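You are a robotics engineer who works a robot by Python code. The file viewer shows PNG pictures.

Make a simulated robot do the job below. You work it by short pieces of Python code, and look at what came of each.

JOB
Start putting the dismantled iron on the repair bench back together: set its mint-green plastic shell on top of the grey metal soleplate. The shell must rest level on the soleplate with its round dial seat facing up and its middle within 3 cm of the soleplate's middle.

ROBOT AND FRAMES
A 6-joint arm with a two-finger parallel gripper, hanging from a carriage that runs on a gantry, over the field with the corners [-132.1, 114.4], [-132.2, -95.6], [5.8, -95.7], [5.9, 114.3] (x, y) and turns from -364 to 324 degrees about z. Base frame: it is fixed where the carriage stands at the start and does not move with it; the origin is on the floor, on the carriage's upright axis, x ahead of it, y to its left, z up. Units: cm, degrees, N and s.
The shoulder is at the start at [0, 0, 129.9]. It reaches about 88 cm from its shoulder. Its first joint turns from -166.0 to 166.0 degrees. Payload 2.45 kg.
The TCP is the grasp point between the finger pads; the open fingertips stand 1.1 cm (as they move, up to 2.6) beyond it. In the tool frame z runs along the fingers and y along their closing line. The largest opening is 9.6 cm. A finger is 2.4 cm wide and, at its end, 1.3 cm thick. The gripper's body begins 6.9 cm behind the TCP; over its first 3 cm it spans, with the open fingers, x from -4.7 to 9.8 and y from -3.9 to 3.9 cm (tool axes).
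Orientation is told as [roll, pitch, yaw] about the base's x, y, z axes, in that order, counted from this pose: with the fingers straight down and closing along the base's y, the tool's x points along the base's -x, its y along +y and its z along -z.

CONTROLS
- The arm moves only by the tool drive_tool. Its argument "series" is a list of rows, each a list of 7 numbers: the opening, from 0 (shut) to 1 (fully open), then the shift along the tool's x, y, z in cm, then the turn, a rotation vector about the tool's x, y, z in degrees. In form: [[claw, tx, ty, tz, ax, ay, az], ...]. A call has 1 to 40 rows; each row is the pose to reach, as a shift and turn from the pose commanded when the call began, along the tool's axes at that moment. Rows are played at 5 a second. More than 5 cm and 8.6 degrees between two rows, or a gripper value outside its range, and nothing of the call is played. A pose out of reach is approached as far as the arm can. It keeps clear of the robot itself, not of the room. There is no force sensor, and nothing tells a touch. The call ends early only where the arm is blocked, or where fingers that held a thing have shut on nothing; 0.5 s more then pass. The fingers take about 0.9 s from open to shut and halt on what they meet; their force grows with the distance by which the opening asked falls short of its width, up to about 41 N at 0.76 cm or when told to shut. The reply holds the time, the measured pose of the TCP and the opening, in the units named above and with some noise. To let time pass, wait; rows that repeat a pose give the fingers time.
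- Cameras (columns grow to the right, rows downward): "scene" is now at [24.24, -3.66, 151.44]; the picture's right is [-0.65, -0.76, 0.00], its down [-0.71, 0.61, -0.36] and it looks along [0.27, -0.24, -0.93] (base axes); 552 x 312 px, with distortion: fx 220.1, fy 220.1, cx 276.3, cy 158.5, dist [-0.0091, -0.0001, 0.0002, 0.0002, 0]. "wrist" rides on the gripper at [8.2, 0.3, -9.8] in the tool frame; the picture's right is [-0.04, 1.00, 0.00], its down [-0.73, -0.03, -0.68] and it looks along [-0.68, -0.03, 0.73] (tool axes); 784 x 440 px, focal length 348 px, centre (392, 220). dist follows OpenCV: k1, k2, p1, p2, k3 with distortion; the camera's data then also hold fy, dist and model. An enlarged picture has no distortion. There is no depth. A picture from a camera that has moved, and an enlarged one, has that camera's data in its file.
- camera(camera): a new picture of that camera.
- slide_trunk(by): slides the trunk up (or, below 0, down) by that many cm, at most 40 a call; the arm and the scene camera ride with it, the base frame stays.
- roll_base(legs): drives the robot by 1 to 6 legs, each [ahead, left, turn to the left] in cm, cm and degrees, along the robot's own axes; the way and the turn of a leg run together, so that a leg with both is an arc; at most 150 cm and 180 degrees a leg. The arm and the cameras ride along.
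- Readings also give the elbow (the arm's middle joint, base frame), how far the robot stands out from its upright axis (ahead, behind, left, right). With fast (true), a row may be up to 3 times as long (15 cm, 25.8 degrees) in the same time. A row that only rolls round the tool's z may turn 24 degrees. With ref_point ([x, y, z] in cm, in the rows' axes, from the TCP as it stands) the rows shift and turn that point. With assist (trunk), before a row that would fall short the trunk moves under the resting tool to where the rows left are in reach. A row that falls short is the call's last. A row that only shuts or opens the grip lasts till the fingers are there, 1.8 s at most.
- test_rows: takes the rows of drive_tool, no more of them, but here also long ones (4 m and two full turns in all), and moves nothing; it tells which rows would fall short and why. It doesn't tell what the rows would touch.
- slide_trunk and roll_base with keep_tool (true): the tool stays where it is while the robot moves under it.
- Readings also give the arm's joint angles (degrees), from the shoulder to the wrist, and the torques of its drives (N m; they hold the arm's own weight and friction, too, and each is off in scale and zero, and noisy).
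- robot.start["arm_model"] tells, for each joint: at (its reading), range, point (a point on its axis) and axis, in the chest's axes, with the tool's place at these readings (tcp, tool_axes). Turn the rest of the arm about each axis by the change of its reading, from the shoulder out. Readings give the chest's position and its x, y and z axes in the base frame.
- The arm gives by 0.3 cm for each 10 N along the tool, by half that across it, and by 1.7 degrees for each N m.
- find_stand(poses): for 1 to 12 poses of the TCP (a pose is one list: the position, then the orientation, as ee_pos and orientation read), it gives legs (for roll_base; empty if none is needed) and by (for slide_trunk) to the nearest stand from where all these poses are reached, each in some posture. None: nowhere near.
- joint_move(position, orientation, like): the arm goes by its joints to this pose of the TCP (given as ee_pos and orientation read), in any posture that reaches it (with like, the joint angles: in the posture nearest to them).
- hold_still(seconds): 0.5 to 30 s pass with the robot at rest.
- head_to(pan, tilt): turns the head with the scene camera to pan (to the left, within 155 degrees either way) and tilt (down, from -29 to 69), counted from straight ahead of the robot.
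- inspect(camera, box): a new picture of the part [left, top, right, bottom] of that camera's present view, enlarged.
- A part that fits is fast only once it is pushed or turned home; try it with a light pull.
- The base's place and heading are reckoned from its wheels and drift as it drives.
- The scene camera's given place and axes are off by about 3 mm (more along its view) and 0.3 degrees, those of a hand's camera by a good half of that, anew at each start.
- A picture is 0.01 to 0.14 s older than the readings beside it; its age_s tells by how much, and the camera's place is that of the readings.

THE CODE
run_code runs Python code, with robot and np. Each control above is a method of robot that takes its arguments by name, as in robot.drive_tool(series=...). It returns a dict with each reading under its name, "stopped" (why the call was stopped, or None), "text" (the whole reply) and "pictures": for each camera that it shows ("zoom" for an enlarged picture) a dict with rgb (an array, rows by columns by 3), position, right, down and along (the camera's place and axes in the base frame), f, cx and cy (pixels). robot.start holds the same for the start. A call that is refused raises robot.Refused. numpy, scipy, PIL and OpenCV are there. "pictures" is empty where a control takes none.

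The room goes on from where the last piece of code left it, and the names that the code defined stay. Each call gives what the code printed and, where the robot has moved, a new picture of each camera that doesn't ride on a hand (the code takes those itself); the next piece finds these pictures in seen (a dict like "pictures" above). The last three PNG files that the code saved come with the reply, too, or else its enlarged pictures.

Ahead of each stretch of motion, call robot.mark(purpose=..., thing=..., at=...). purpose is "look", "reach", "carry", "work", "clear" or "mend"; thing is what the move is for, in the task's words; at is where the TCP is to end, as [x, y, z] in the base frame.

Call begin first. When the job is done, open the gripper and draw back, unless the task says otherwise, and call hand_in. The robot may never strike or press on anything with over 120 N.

Request:
begin()

```text
The code runs in /workdir/runs/start0.
time: 0.0
ee_pos: [14.14, -34.55, 81.56]
orientation: [0.2, 0.1, 0.0]
gripper_width: 9.61
joint angles: [67.6, 6.7, 0.0, 106.3, 0.0, -113.0, -67.7]
joint torques: [0.13, 11.27, 0.2, 6.58, -0.05, 0.03, -0.16]
elbow: [2.94, -7.25, 95.21]
trunk travel left (down, up): [-33.3, 26.9]
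robot x, y, heading: [-0.26, 0.12, -0.3]
stands out: [32.5, 9.4, 9.4, 41.3]
chest position: [0.08, -0.02, 129.92]
chest axes: [[1.0, 0.0, 0.0], [0.0, 1.0, 0.0], [0.0, 0.0, 1.0]]
head pan, tilt: [-40.8, 68.8]
at 0 s; pictures: scene
```

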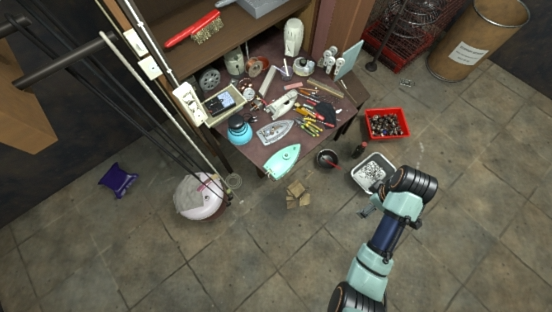

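```python
from PIL import Image
import json
print({k:v for k,v in robot.start.items() if k not in('pictures',)})
def save(p,name):
    Image.fromarray(np.asarray(p['rgb']).astype('uint8')).save(name)
def meta(p): return {k:v for k,v in p.items() if k!='rgb'}
S0=robot.start['pictures']['scene'];print(meta(S0))
r=robot.inspect(camera='scene',box=[236,105,328,190]); Z1=r['pictures']['zoom'];print(meta(Z1),Z1['rgb'].shape);save(Z1,'z1.png')
r=robot.inspect(camera='scene',box=[170,10,390,200]); Z2=r['pictures']['zoom'];print(meta(Z2));save(Z2,'z2.png')
r=robot.camera(camera='wrist'); W0=r['pictures']['wrist'];print(meta(W0));save(W0,'w0.png')
```

```text
{'stopped': None, 'text': 'time: 0.0\nee_pos: [14.14, -34.55, 81.56]\norientation: [0.2, 0.1, 0.0]\ngripper_width: 9.61\njoint angles: [67.6, 6.7, 0.0, 106.3, 0.0, -113.0, -67.7]\njoint torques: [0.13, 11.27, 0.2, 6.58, -0.05, 0.03, -0.16]\nelbow: [2.94, -7.25, 95.21]\ntrunk travel left (down, up): [-33.3, 26.9]\nrobot x, y, heading: [-0.26, 0.12, -0.3]\nstands out: [32.5, 9.4, 9.4, 41.3]\nchest position: [0.08, -0.02, 129.92]\nchest axes: [[1.0, 0.0, 0.0], [0.0, 1.0, 0.0], [0.0, 0.0, 1.0]]\nhead pan, tilt: [-40.8, 68.8]', 'time': 0.0, 'ee_pos': [14.14, -34.55, 81.56], 'orientation': [0.2, 0.1, 0.0], 'gripper_width': 9.61, 'joint angles': [67.6, 6.7, 0.0, 106.3, 0.0, -113.0, -67.7], 'joint torques': [0.13, 11.27, 0.2, 6.58, -0.05, 0.03, -0.16], 'elbow': [2.94, -7.25, 95.21], 'trunk travel left (down, up)': [-33.3, 26.9], 'robot x, y, heading': [-0.26, 0.12, -0.3], 'stands out': [32.5, 9.4, 9.4, 41.3], 'chest position': [0.08, -0.02, 129.92], 'chest axes': [[1.0, 0.0, 0.0], [0.0, 1.0, 0.0], [0.0, 0.0, 1.0]], 'head pan, tilt': [-40.8, 68.8], 'arm_model': {'at': [67.65, 6.7, 0.0, 106.29, 0.0, -112.99, -67.67], 'range': [[-164.0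, 164.0], [-66.0, 124.0], [0.0, 0.0], [2.0, 147.0], [-164.0, 164.0], [-115.0, 55.0], [-172.0, 172.0]], 'point': [[0.0, 0.0, 10.09], [0.0, 0.0, 0.0], [0.47, -1.15, -10.55], [2.95, -7.17, -34.73], [6.9, -16.77, -34.29], [14.13, -34.37, -26.21], [14.13, -34.37, -33.21]], 'axis': [[0.0, 0.0, -1.0], [-0.9249, -0.3803, 0.0], [0.0, 0.0, 0.0], [-0.9249, -0.3803, 0.0], [0.3501, -0.8514, 0.3906], [-0.9249, -0.3803, 0.0], [0.0, 0.0, -1.0]], 'slides': [False, False, False, False, False, False, False], 'tcp': [14.13, -34.37, -48.37], 'tool_axes': [[-1.0, -0.0004, 0.0], [-0.0004, 1.0, 0.0], [0.0, 0.0, -1.0]]}}
{'position': array([ 24.24,  -3.66, 151.44]), 'right': array([-0.6535, -0.7569,  0.    ]), 'down': array([-0.7055,  0.6091, -0.3624]), 'along': array([ 0.2743, -0.2368, -0.932 ]), 'f': 220.1, 'cx': 276.3, 'cy': 158.5, 'fy': 220.1, 'dist': array([-0.0091, -0.0001,  0.0002,  0.0002,  0.    ]), 'model': 'radial', 'age_s': 0.019}
{'position': array([ 24.24,  -3.66, 151.44]), 'right': array([-0.6535, -0.7569,  0.    ]), 'down': array([-0.7055,  0.6091, -0.3624]), 'along': array([ 0.2743, -0.2368, -0.932 ]), 'f': 813.4, 'cx': 254.8, 'cy': 197.8, 'age_s': 0.019} (315, 552, 3)
{'position': array([ 24.24,  -3.66, 151.44]), 'right': array([-0.6535, -0.7569,  0.    ]), 'down': array([-0.7055,  0.6091, -0.3624]), 'along': array([ 0.2743, -0.2368, -0.932 ]), 'f': 362.0, 'cx': 269.8, 'cy': 245.9, 'age_s': 0.019}
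{'position': array([  5.95, -34.05,  91.32]), 'right': array([ 4.010e-02,  9.992e-01, -9.000e-04]), 'down': array([ 0.7343, -0.0288,  0.6783]), 'along': array([ 0.6777, -0.0278, -0.7349]), 'f': 347.9, 'cx': 392.0, 'cy': 220.0, 'age_s': 0.023}
at 0 s; pictures: z1.png, z2.png, w0.png
```

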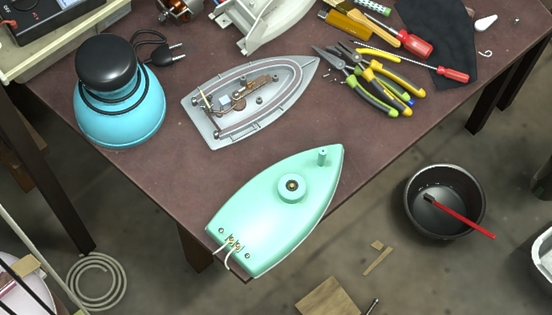

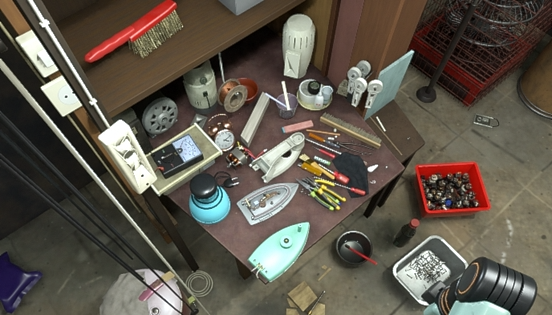

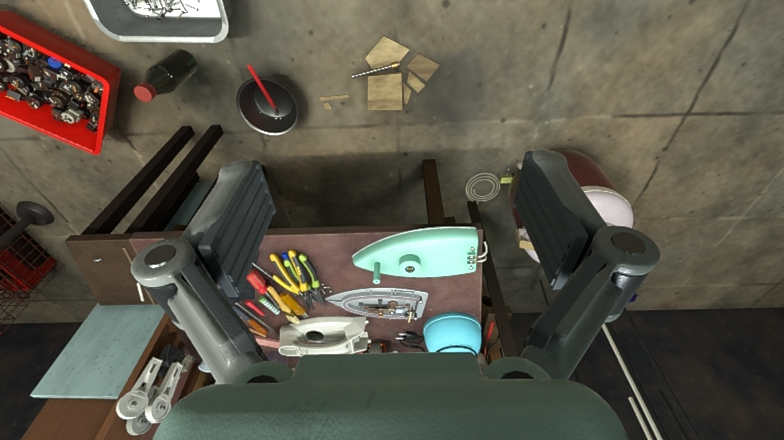

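```python
def up(p,name,s=2):
    im=Image.fromarray(np.asarray(p['rgb']).astype('uint8')); im.resize((im.width*s,im.height*s),Image.LANCZOS).save(name)
r=robot.inspect(camera='wrist',box=[320,210,500,330]); ZW=r['pictures']['zoom'];print(meta(ZW),ZW['rgb'].shape);up(ZW,'zw.png')
r=robot.inspect(camera='scene',box=[240,137,325,185]); ZA=r['pictures']['zoom'];print(meta(ZA),ZA['rgb'].shape);up(ZA,'za.png')
r=robot.inspect(camera='scene',box=[232,108,317,156]); ZB=r['pictures']['zoom'];print(meta(ZB),ZB['rgb'].shape);up(ZB,'zb.png')
```

```text
{'position': array([  5.95, -34.05,  91.32]), 'right': array([ 4.010e-02,  9.992e-01, -9.000e-04]), 'down': array([ 0.7343, -0.0288,  0.6783]), 'along': array([ 0.6777, -0.0278, -0.7349]), 'f': 1275.8, 'cx': 326.0, 'cy': 36.7, 'age_s': 0.023} (440, 784, 3)
{'position': array([ 24.24,  -3.66, 151.44]), 'right': array([-0.6535, -0.7569,  0.    ]), 'down': array([-0.7055,  0.6091, -0.3624]), 'along': array([ 0.2743, -0.2368, -0.932 ]), 'f': 1427.6, 'cx': 235.6, 'cy': 141.0, 'age_s': 0.019} (315, 552, 3)
{'position': array([ 24.24,  -3.66, 151.44]), 'right': array([-0.6535, -0.7569,  0.    ]), 'down': array([-0.7055,  0.6091, -0.3624]), 'along': array([ 0.2743, -0.2368, -0.932 ]), 'f': 1427.6, 'cx': 287.7, 'cy': 329.3, 'age_s': 0.019} (315, 552, 3)
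at 0 s; pictures: zw.png, za.png, zb.png
```

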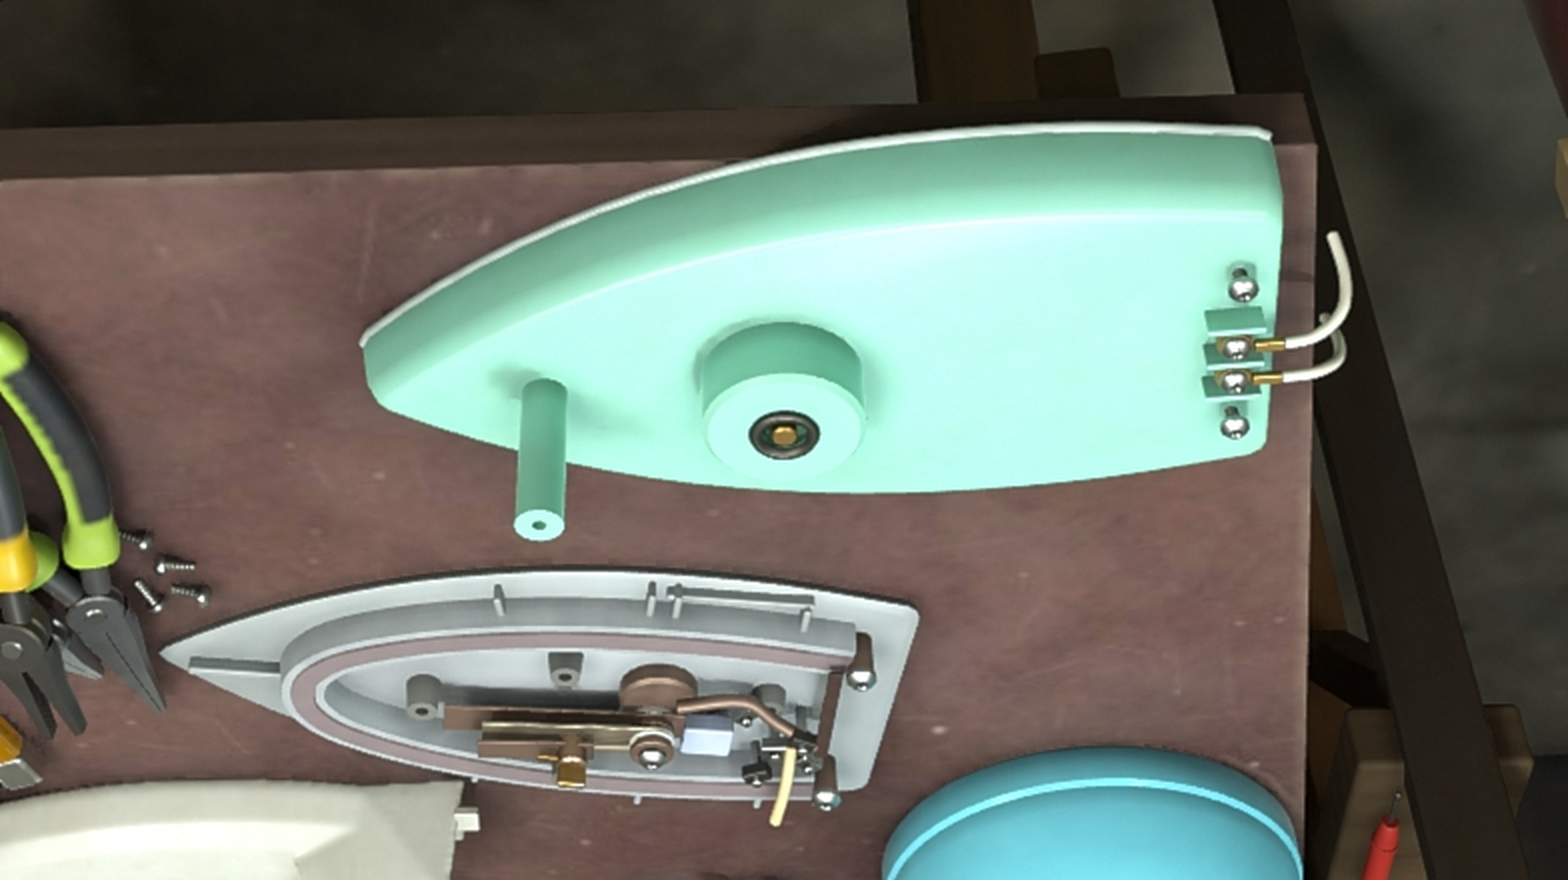

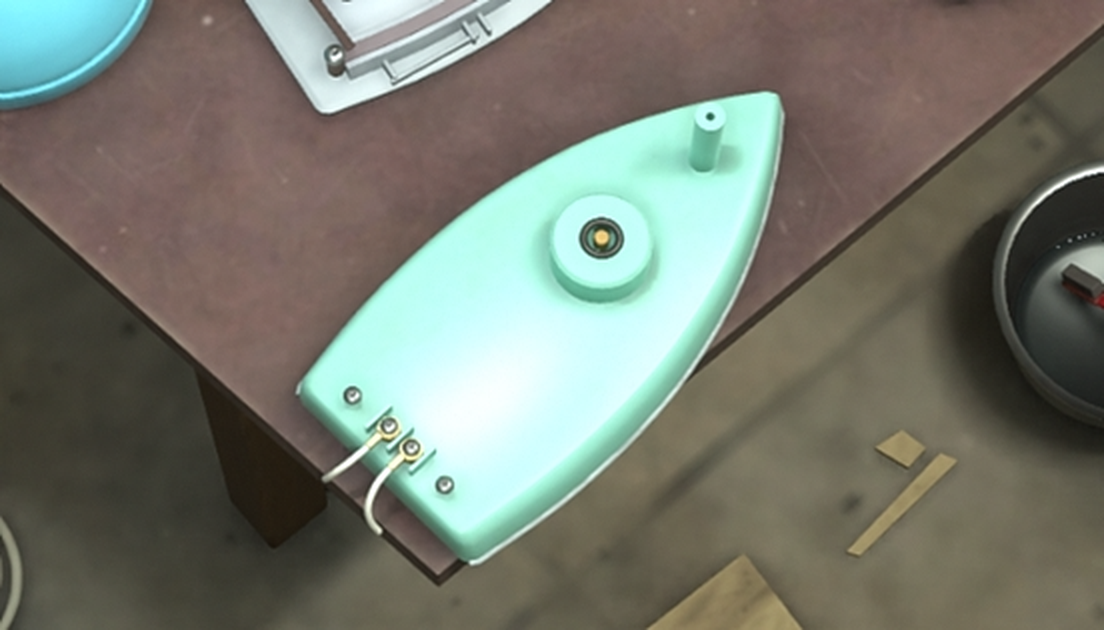

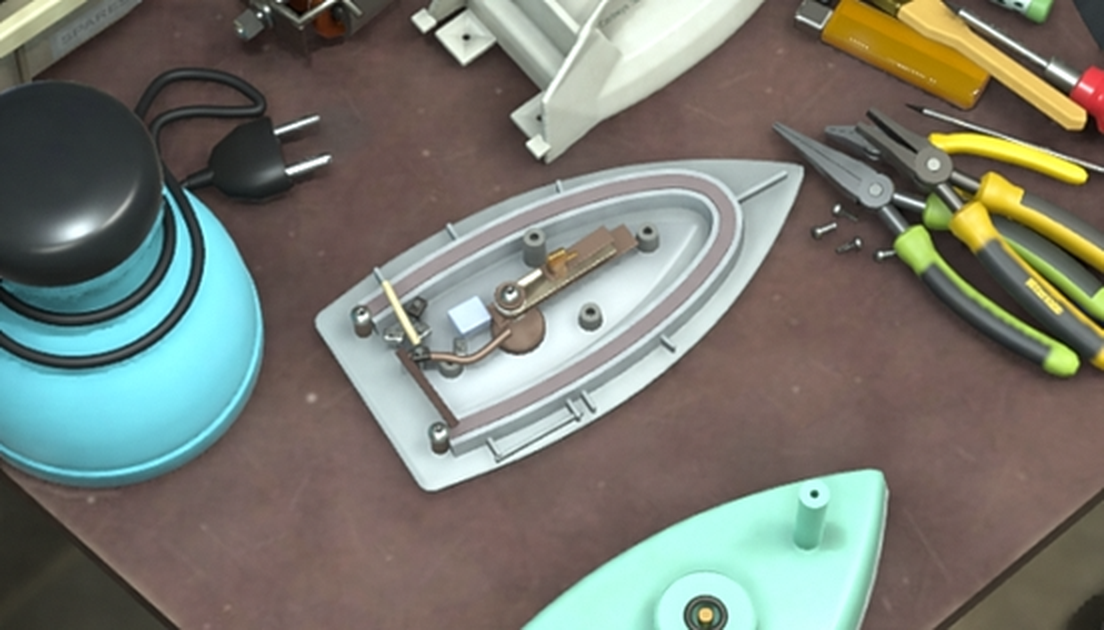

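```python
def ray(p,u,v,s=1):
    u=(u+0.5)/s-0.5; v=(v+0.5)/s-0.5
    d=np.array(p['along'])+np.array(p['right'])*(u-p['cx'])/p['f']+np.array(p['down'])*(v-p['cy'])/p['f']
    return np.array(p['position'],float),d/np.linalg.norm(d)
def tri(*rs):
    A=np.zeros((3,3));b=np.zeros(3)
    for o,d in rs:
        M=np.eye(3)-np.outer(d,d);A+=M;b+=M@o
    x=np.linalg.solve(A,b)
    return x,[round(float(np.linalg.norm(np.cross(x-o,d))),2) for o,d in rs]
def onz(r,z):
    o,d=r;return o+d*(z-o[2])/d[2]
def proj(p,X,s=1):
    d=np.array(X)-p['position'];z=d@p['along']
    return np.stack([((d@p['right'])/z*p['f']+p['cx']+.5)*s-.5,((d@p['down'])/z*p['f']+p['cy']+.5)*s-.5],-1)
np.set_printoptions(precision=2,suppress=True)
F={'dial':((785,435),ZA,(601,238)),'post':((539,524),ZA,(710,117)),'scr_near':((1242,288),ZA,(444,485)),'scr_far':((1234,426),ZA,(352,396)),
'term_n':((1236,347),ZA,(411,448)),'term_f':((1234,381),ZA,(388,426)),
'nosebot':((362,342),ZA,(783,112)),'rearnear':((1270,133),ZA,(474,564)),'tcorner':((1316,145),ZA,(440,572)),
'stip':((161,654),ZB,(803,167)),'snear':((918,610),ZB,(425,491)),'sfar':((868,788),ZB,(315,322)),'p1':((861,682),ZB,(438,432)),'p2':((826,798),ZB,(360,315)),'therm':((652,756),ZB,(510,294)),
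'boss_f':((422,710),ZB,(648,233)),'boss_n':((565,677),ZB,(590,312)),'brass':((571,772),ZB,(556,259)),'spot':((938,730),ZB,(311,398)),'wiretip':((776,822),ZB,(387,283))}
P={}
for k,(a,Z,b) in F.items():
    P[k],e=tri(ray(ZW,*a,2),ray(Z,*b,2));print(k,P[k],e)
```

```text
dial [ 50.94 -32.93  54.66] [0.04, 0.04]
post [ 51.33 -38.46  56.7 ] [0.06, 0.06]
scr_near [ 47.89 -22.78  53.3 ] [0.03, 0.03]
scr_far [ 52.62 -22.43  53.32] [0.02, 0.02]
term_n [ 49.68 -22.74  53.46] [0.02, 0.02]
term_f [ 50.86 -22.65  53.45] [0.02, 0.02]
nosebot [ 51.21 -42.78  51.3 ] [0.01, 0.01]
rearnear [ 45.45 -22.08  50.98] [0.01, 0.01]
tcorner [ 46.06 -20.97  50.78] [0.01, 0.01]
stip [ 63.85 -49.85  51.22] [0.13, 0.13]
snear [ 62.87 -29.3   51.  ] [0.02, 0.02]
sfar [ 71.22 -30.56  51.23] [0.09, 0.09]
p1 [ 63.88 -30.88  52.53] [0.01, 0.01]
p2 [ 69.79 -31.81  52.39] [0.06, 0.06]
therm [ 66.36 -36.58  53.1 ] [0.08, 0.08]
boss_f [ 65.25 -42.78  52.22] [0.07, 0.07]
boss_n [ 64.18 -38.83  51.99] [0.07, 0.07]
brass [ 66.12 -38.74  53.68] [0.07, 0.07]
spot [ 68.96 -28.53  50.78] [0.02, 0.02]
wiretip [ 69.86 -33.26  53.08] [0.09, 0.09]
at 0 s; pictures: none, as the robot has not moved
```

```python
import cv2
def ortho(p,z,x0,x1,y0,y1,k=35,grid=True):
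    xs=np.arange(x0,x1,1/k);ys=np.arange(y1,y0,-1/k)
    X,Y=np.meshgrid(xs,ys);pts=np.stack([X,Y,np.full_like(X,z)],-1)
    uv=proj(p,pts).astype('float32')
    im=cv2.remap(np.asarray(p['rgb']).astype('uint8'),uv[...,0],uv[...,1],cv2.INTER_CUBIC)
    if grid:
        o=im.copy()
        for x in range(int(np.ceil(x0)),int(x1)+1):
            if x%2==0:
                c=int(round((x-x0)*k));cv2.line(o,(c,0),(c,im.shape[0]),(255,255,0),1);cv2.putText(im,str(x),(c+2,12),0,.45,(255,255,0),1);cv2.putText(o,str(x),(c+2,12),0,.45,(255,255,0),1)
        for y in range(int(np.ceil(y0)),int(y1)+1):
            if y%2==0:
                c=int(round((y1-y)*k));cv2.line(o,(0,c),(im.shape[1],c),(255,255,0),1);cv2.putText(im,str(y),(2,c-2),0,.45,(255,255,0),1);cv2.putText(o,str(y),(2,c-2),0,.45,(255,255,0),1)
        im=cv2.addWeighted(im,.7,o,.3,0)
    return im
a=ortho(ZA,51.0,43,58,-46,-18);b=ortho(ZB,51.1,58,75,-53,-25)
Image.fromarray(np.hstack([a,b])).save('o1.png')
a=ortho(ZA,54.5,43,58,-46,-18);b=ortho(ZW,54.5,43,58,-46,-18)
Image.fromarray(np.hstack([a,b])).save('o2.png')
a=ortho(ZA,53,43,58,-46,-18);b=ortho(ZW,53,43,58,-46,-18)
Image.fromarray(np.hstack([a,b])).save('o3.png')
```

```text
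at 0 s; pictures: o1.png, o2.png, o3.png
```

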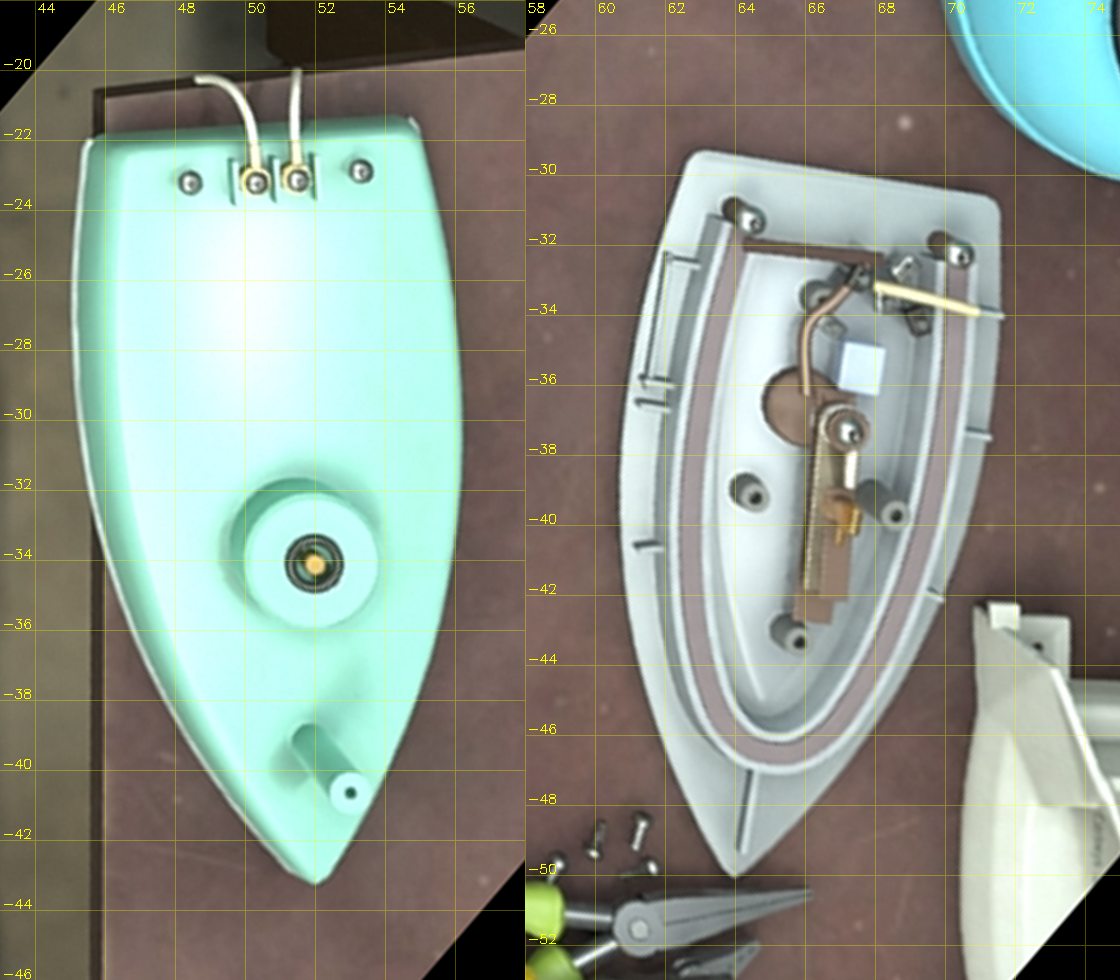

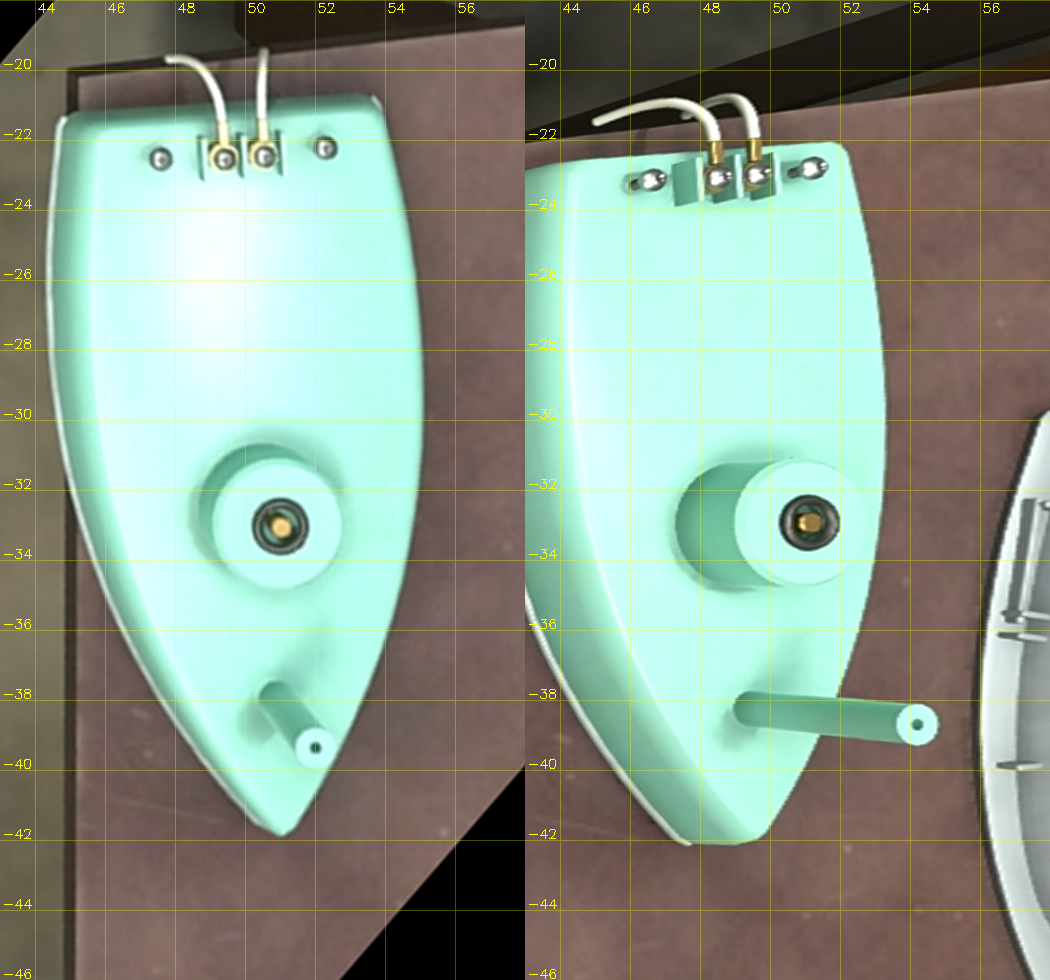

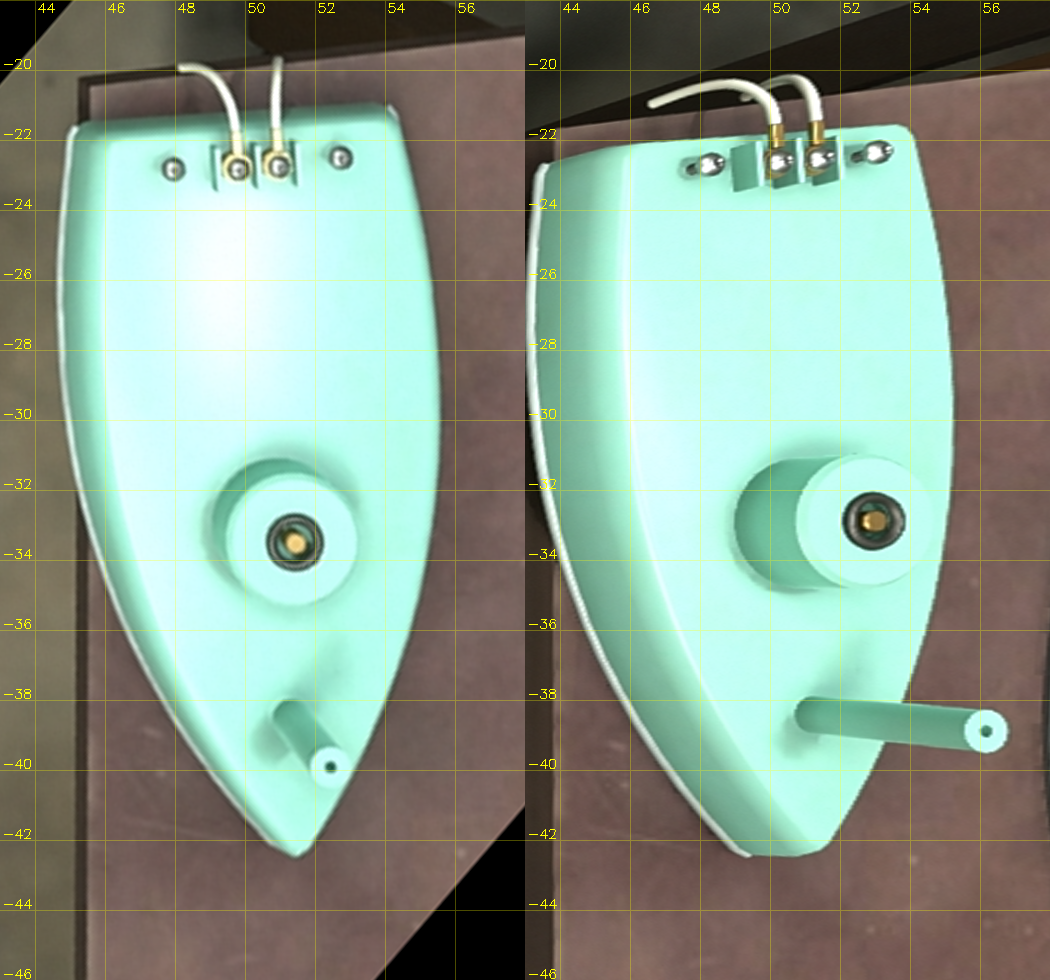

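```python
r=robot.inspect(camera='scene',box=[130,0,380,140]); Z3=r['pictures']['zoom'];up(Z3,'z3.png',2)
r=robot.inspect(camera='scene',box=[0,0,280,230]); Z4=r['pictures']['zoom'];up(Z4,'z4.png',2)
up(S0,'s0.png',2)
for yaw in (4,94,-86):
    poses=[[50.9,-32.95,54.5,0,0,yaw],[50.9,-32.95,64,0,0,yaw],[65.4,-40.6,62,0,0,yaw-13],[65.4,-40.6,54.8,0,0,yaw-13]]
    print(yaw,robot.find_stand(poses=poses)['text'])
```

```text
4 legs: None
by: None
94 legs: None
by: None
-86 legs: None
by: None
at 0 s; pictures: scene, z3.png, z4.png, s0.png
```

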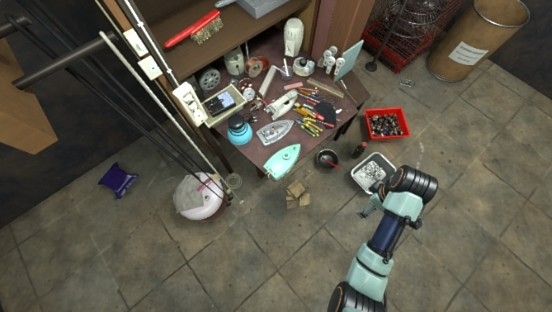

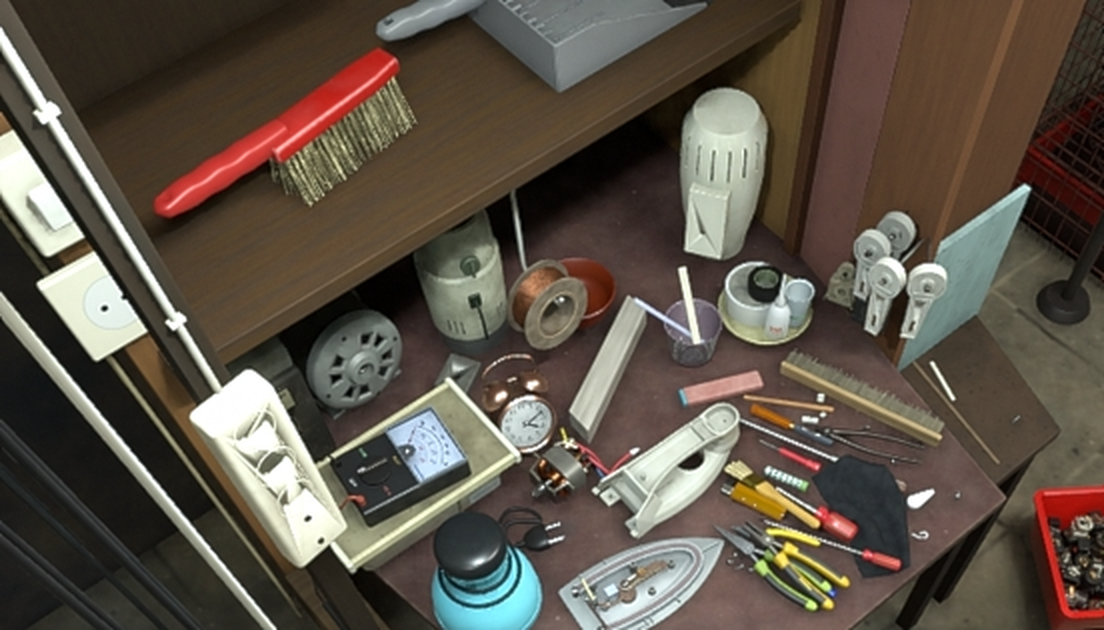

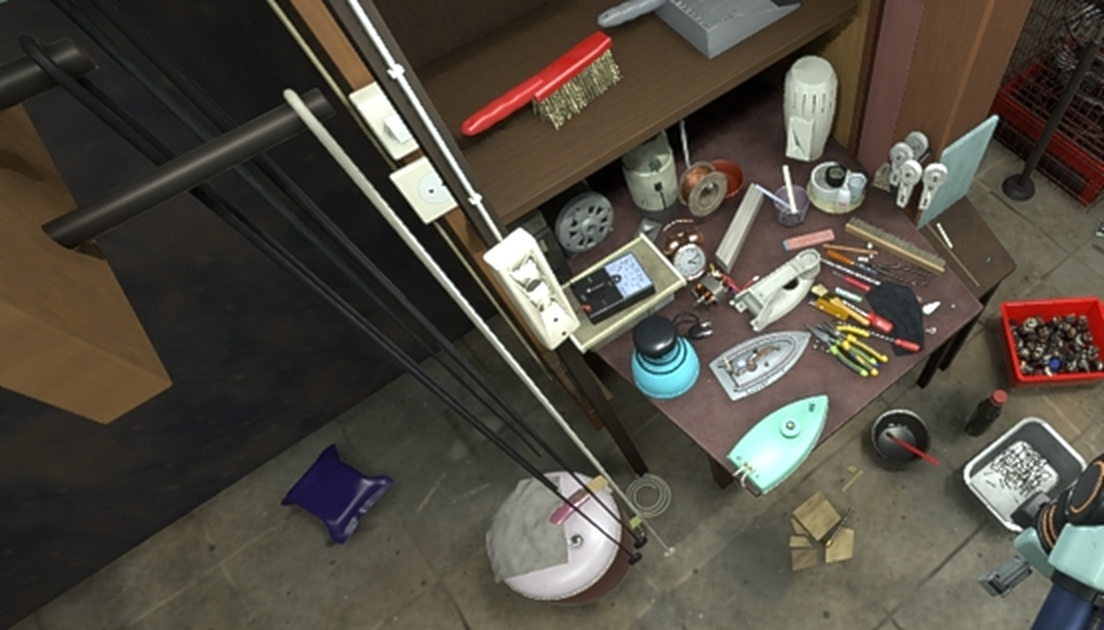

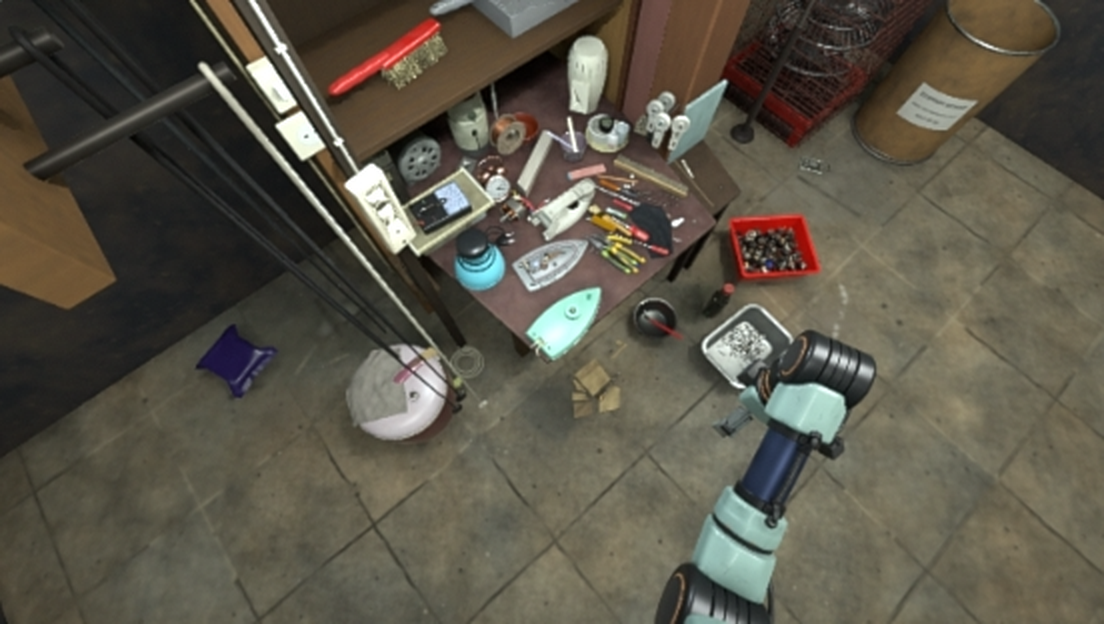

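```python
from scipy.spatial.transform import Rotation as Rot
from scipy.optimize import least_squares
AM=robot.start['arm_model']
R0=np.diag([-1.,1,-1])
def Rori(o): return Rot.from_euler('xyz',o,degrees=True).as_matrix()@R0
def fk(q):
    T=np.eye(4);pts=[]
    for i in range(7):
        ax=np.array(AM['axis'][i]);pt=np.array(AM['point'][i])
        pts.append(T[:3,:3]@pt+T[:3,3])
        if np.linalg.norm(ax)<.5: continue
        R=Rot.from_rotvec(ax/np.linalg.norm(ax)*np.radians(q[i]-AM['at'][i])).as_matrix()
        M=np.eye(4);M[:3,:3]=R;M[:3,3]=pt-R@pt;T=T@M
    return T[:3,:3]@np.array(AM['tcp'])+T[:3,3],T[:3,:3]@np.array(AM['tool_axes']).T,pts
idx=[0,1,3,4,5,6]
lo=np.array([AM['range'][i][0] for i in idx]);hi=np.array([AM['range'][i][1] for i in idx])
def ik(p,R,chest,q0=None):
    q0=np.array([0,45,0,60,0,-100,0.]) if q0 is None else np.array(q0,float)
    def full(x): q=np.zeros(7);q[idx]=x;return q
    def f(x):
        a,b,_=fk(full(x));return np.r_[a+chest-p,30*Rot.from_matrix(b@R.T).as_rotvec()]
    s=least_squares(f,np.clip(q0[idx],lo+.01,hi-.01),bounds=(lo,hi));return full(s.x),np.linalg.norm(s.fun)
for ch in ([5.5,-37,98],[5.5,-37,104],[0,-30,98],[5,-20,98]):
  for pit in (0,-15,-30):
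    print(ch,pit,[ (lambda s:(s[0].round(0).tolist(),round(s[1],2)))(ik(np.array(p),Rori([0,pit,0]),np.array(ch))) for p in ([50.9,-32.95,54.5],[65.4,-40.6,54.8],[65.4,-40.6,61])])
for p in ([50.9,-32.95,54.5],[65.4,-40.6,54.8],[65.4,-40.6,62]):
  for pit in (0,-15,-30):
    print(p,pit,robot.find_stand(poses=[p+[0,pit,0]])['text'].replace('\n',' '))
```

```text
[5.5, -37, 98] 0 [([-5.0, 22.0, 0.0, 94.0, -0.0, -115.0, 5.0], np.float64(0.48)), ([3.0, 50.0, 0.0, 45.0, 0.0, -95.0, -3.0], np.float64(0.0)), ([3.0, 51.0, 0.0, 55.0, 0.0, -106.0, -3.0], np.float64(0.0))]
[5.5, -37, 98] -15 [([-6.0, 13.0, 0.0, 106.0, -2.0, -104.0, 5.0], np.float64(0.0)), ([4.0, 37.0, 0.0, 69.0, 1.0, -90.0, -4.0], np.float64(0.0)), ([4.0, 39.0, 0.0, 76.0, 1.0, -100.0, -3.0], np.float64(0.0))]
[5.5, -37, 98] -30 [([-7.0, 4.0, 0.0, 114.0, -3.0, -88.0, 6.0], np.float64(0.0)), ([4.0, 26.0, 0.0, 82.0, 2.0, -78.0, -4.0], np.float64(0.0)), ([4.0, 29.0, 0.0, 89.0, 2.0, -89.0, -4.0], np.float64(0.0))]
[5.5, -37, 104] 0 [([-5.0, 20.0, 0.0, 86.0, 0.0, -106.0, 5.0], np.float64(0.0)), ([3.0, 54.0, 0.0, 25.0, -0.0, -79.0, -3.0], np.float64(0.0)), ([3.0, 50.0, 0.0, 46.0, 0.0, -95.0, -3.0], np.float64(0.0))]
[5.5, -37, 104] -15 [([-6.0, 10.0, 0.0, 98.0, -2.0, -93.0, 6.0], np.float64(0.0)), ([4.0, 36.0, 0.0, 59.0, 1.0, -80.0, -4.0], np.float64(0.0)), ([4.0, 37.0, 0.0, 69.0, 1.0, -91.0, -4.0], np.float64(0.0))]
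[5.5, -37, 104] -30 [([-7.0, 1.0, 0.0, 105.0, -3.0, -76.0, 7.0], np.float64(0.0)), ([4.0, 25.0, 0.0, 73.0, 2.0, -68.0, -5.0], np.float64(0.0)), ([4.0, 26.0, 0.0, 82.0, 2.0, -79.0, -4.0], np.float64(0.0))]
[0, -30, 98] 0 [([3.0, 31.0, 0.0, 80.0, -0.0, -110.0, -3.0], np.float64(0.0)), ([9.0, 66.0, 0.0, 13.0, 0.0, -76.0, -9.0], np.float64(2.72)), ([9.0, 71.0, 0.0, 13.0, 0.0, -83.0, -9.0], np.float64(1.37))]
[0, -30, 98] -15 [([4.0, 21.0, 0.0, 94.0, 1.0, -100.0, -3.0], np.float64(0.0)), ([10.0, 52.0, 0.0, 40.0, 3.0, -77.0, -10.0], np.float64(0.0)), ([10.0, 52.0, 0.0, 51.0, 3.0, -88.0, -10.0], np.float64(0.0))]
[0, -30, 98] -30 [([4.0, 12.0, 0.0, 103.0, 2.0, -85.0, -4.0], np.float64(0.0)), ([11.0, 38.0, 0.0, 62.0, 6.0, -70.0, -12.0], np.float64(0.0)), ([11.0, 40.0, 0.0, 70.0, 6.0, -81.0, -11.0], np.float64(0.0))]
[5, -20, 98] 0 [([16.0, 25.0, 0.0, 89.0, -0.0, -114.0, -16.0], np.float64(0.0)), ([19.0, 66.0, 0.0, 13.0, 0.0, -78.0, -19.0], np.float64(0.81)), ([19.0, 63.0, 0.0, 29.0, -0.0, -93.0, -19.0], np.float64(0.0))]
[5, -20, 98] -15 [([18.0, 17.0, 0.0, 101.0, 5.0, -103.0, -16.0], np.float64(0.0)), ([21.0, 45.0, 0.0, 52.0, 5.0, -84.0, -21.0], np.float64(0.0)), ([21.0, 47.0, 0.0, 61.0, 5.0, -94.0, -20.0], np.float64(0.0))]
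[5, -20, 98] -30 [([20.0, 8.0, 0.0, 109.0, 10.0, -88.0, -18.0], np.float64(0.0)), ([23.0, 34.0, 0.0, 68.0, 12.0, -75.0, -23.0], np.float64(0.0)), ([23.0, 37.0, 0.0, 76.0, 11.0, -85.0, -21.0], np.float64(0.0))]
[50.9, -32.95, 54.5] 0 legs: [[5.54, -22.49, 0.0]] by: -30.0
[50.9, -32.95, 54.5] -15 legs: [[5.54, -7.49, 0.0]] by: -30.0
[50.9, -32.95, 54.5] -30 legs: [[5.54, -7.49, 0.0]] by: -30.0
[65.4, -40.6, 54.8] 0 legs: None by: None
[65.4, -40.6, 54.8] -15 legs: [[5.53, -37.49, 0.0]] by: -30.0
[65.4, -40.6, 54.8] -30 legs: [[5.53, -37.49, 0.0]] by: -30.0
[65.4, -40.6, 62] 0 legs: [[5.53, -37.49, 0.0]] by: -30.0
[65.4, -40.6, 62] -15 legs: [[5.53, -37.49, 0.0]] by: -30.0
[65.4, -40.6, 62] -30 legs: [[5.54, -29.99, 0.0]] by: -30.0
at 0 s; pictures: scene
```

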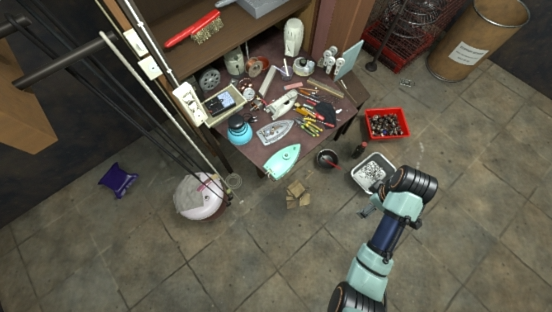

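```python
from scipy.spatial.transform import Slerp
from scipy.interpolate import CubicSpline
def pose(r): return np.array(r['ee_pos'],float),Rori(r['orientation'])
def rel(p0,Ra,p,R,g):
    return [float(g)]+(Ra.T@(np.array(p)-p0)).tolist()+Rot.from_matrix(Ra.T@R).as_rotvec(degrees=True).tolist()
def ease(n):
    t=np.arange(1,n+1)/n; return t*t*(3-2*t)
def line(p0,Ra,p1,Rb,g0,g1,n):
    sl=Slerp([0,1],Rot.from_matrix([Ra,Rb]))
    return [rel(p0,Ra,p0+(np.array(p1)-p0)*s,sl(s).as_matrix(),g0+(g1-g0)*s) for s in ease(n)]
Rg=Rori([0,-15,-16]);Rp=Rori([0,-15,-29]);print(Rg[:,2])
ch=np.array([5.3,-37.4,105.9])
for p,R in (([48.7,-32.3,62.5],Rg),([50.4,-32.8,56],Rg),([50.4,-32.8,61],Rg),([65,-40.4,61],Rp),([65,-40.4,56],Rp),([60,-38,68],Rp),([52,-34,68],Rp)):
    print(p,ik(np.array(p),R,ch))
print(ik(np.array([48.7,-32.3,86.5]),Rg,np.array([0,0,129.9])))
p0,Ra=pose(robot.start)
rows=line(p0,Ra,[48.7,-32.3,86.5],Rg,1,0.66,12)
print(robot.test_rows(series=rows)['text'])
```

```text
[ 0.25 -0.07 -0.97]
[48.7, -32.3, 62.5] (array([ -10.  ,   10.99,    0.  ,  109.04,   -6.79, -106.37,   23.31]), np.float64(2.8526744479631916e-14))
[50.4, -32.8, 56] (array([ -8.87,  10.4 ,   0.  ,  97.09,  -6.26, -93.8 ,  23.71]), np.float64(1.8593026033900468e-14))
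[50.4, -32.8, 61] (array([  -8.87,   12.5 ,    0.  ,  103.94,   -6.41, -102.7 ,   22.71]), np.float64(1.6296156616245668e-10))
[65, -40.4, 61] (array([  0.23,  36.92,   0.  ,  64.81,  -7.16, -88.52,  28.13]), np.float64(2.6521769973013774e-12))
[65, -40.4, 56] (array([  0.23,  36.87,   0.  ,  55.52,  -7.28, -79.26,  29.31]), np.float64(4.562145297095359e-11))
[60, -38, 68] (array([  -2.51,   31.29,    0.  ,   88.32,   -8.12, -106.59,   28.31]), np.float64(1.8332409993951766e-14))
[52, -34, 68] (array([  -8.43,   20.3 ,    0.  ,  106.82,   -9.98, -114.77,   32.27]), np.float64(9.449002766205027e-08))
(array([ 35.42,  34.05,   0.  ,  72.74,   4.94, -92.59, -18.58]), np.float64(2.2303449703505887e-13))
every row is in reach
at 0 s; pictures: scene
```

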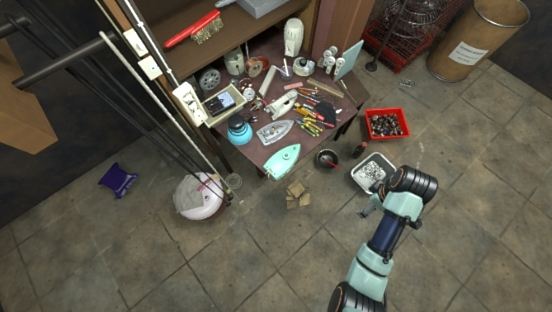

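```python
robot.mark(purpose='reach',thing='mint-green plastic shell',at=[48.7,-32.3,86.5])
r=robot.drive_tool(series=rows);print(r['text'])
W1=robot.camera(camera='wrist')['pictures']['wrist'];up(W1,'w1.png',2)
if r['stopped'] is None:
    r=robot.roll_base(legs=[[5.5,-37.5,0]],keep_tool=True);print(r['text'])
    W2=robot.camera(camera='wrist')['pictures']['wrist'];up(W2,'w2.png',2)
    print(meta(W1),meta(W2))
```

```text
time: 2.9
ee_pos: [48.69, -32.03, 86.52]
orientation: [-0.3, -14.9, -15.9]
gripper_width: 6.42
joint angles: [35.2, 33.8, 0.0, 73.2, 4.8, -92.7, -18.5]
joint torques: [-0.54, 19.22, 0.18, 6.94, 0.06, 0.35, -0.1]
elbow: [18.87, -13.01, 102.38]
joints allow a turn about the tool's z of: [190.0, -150.0]
trunk travel left (down, up): [-33.3, 26.9]
robot x, y, heading: [-0.26, 0.12, -0.3]
stands out: [51.6, 9.6, 9.6, 37.2]
chest position: [0.08, -0.03, 129.92]
chest axes: [[1.0, 0.0, 0.0], [0.0, 1.0, -0.0001], [0.0, 0.0001, 1.0]]
head pan, tilt: [-40.8, 68.8]
time: 11.1
ee_pos: [48.56, -31.71, 86.46]
orientation: [-0.3, -15.2, -15.9]
gripper_width: 6.42
joint angles: [-10.7, 10.7, 0.0, 109.4, -7.3, -106.4, 23.6]
joint torques: [0.28, 11.82, 0.24, 6.96, -0.07, 0.37, -0.15]
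elbow: [15.66, -35.15, 95.76]
trunk travel left (down, up): [-33.3, 26.9]
robot x, y, heading: [5.28, -37.0, -0.0]
stands out: [46.1, 9.4, 11.6, 12.9]
chest position: [5.39, -37.12, 129.94]
chest axes: [[1.0, -0.0007, 0.0], [0.0007, 1.0, 0.0], [0.0, 0.0, 1.0]]
head pan, tilt: [-40.8, 68.8]
{'position': array([ 38.75, -28.95,  93.98]), 'right': array([0.31, 0.95, 0.01]), 'down': array([ 0.5 , -0.17,  0.85]), 'along': array([ 0.81, -0.26, -0.53]), 'f': 347.9, 'cx': 392.0, 'cy': 220.0, 'age_s': 0.035} {'position': array([ 38.66, -28.64,  93.86]), 'right': array([0.31, 0.95, 0.01]), 'down': array([ 0.5 , -0.17,  0.85]), 'along': array([ 0.81, -0.26, -0.53]), 'f': 347.9, 'cx': 392.0, 'cy': 220.0, 'age_s': 0.021}
at 11 s; pictures: scene, w1.png, w2.png
```

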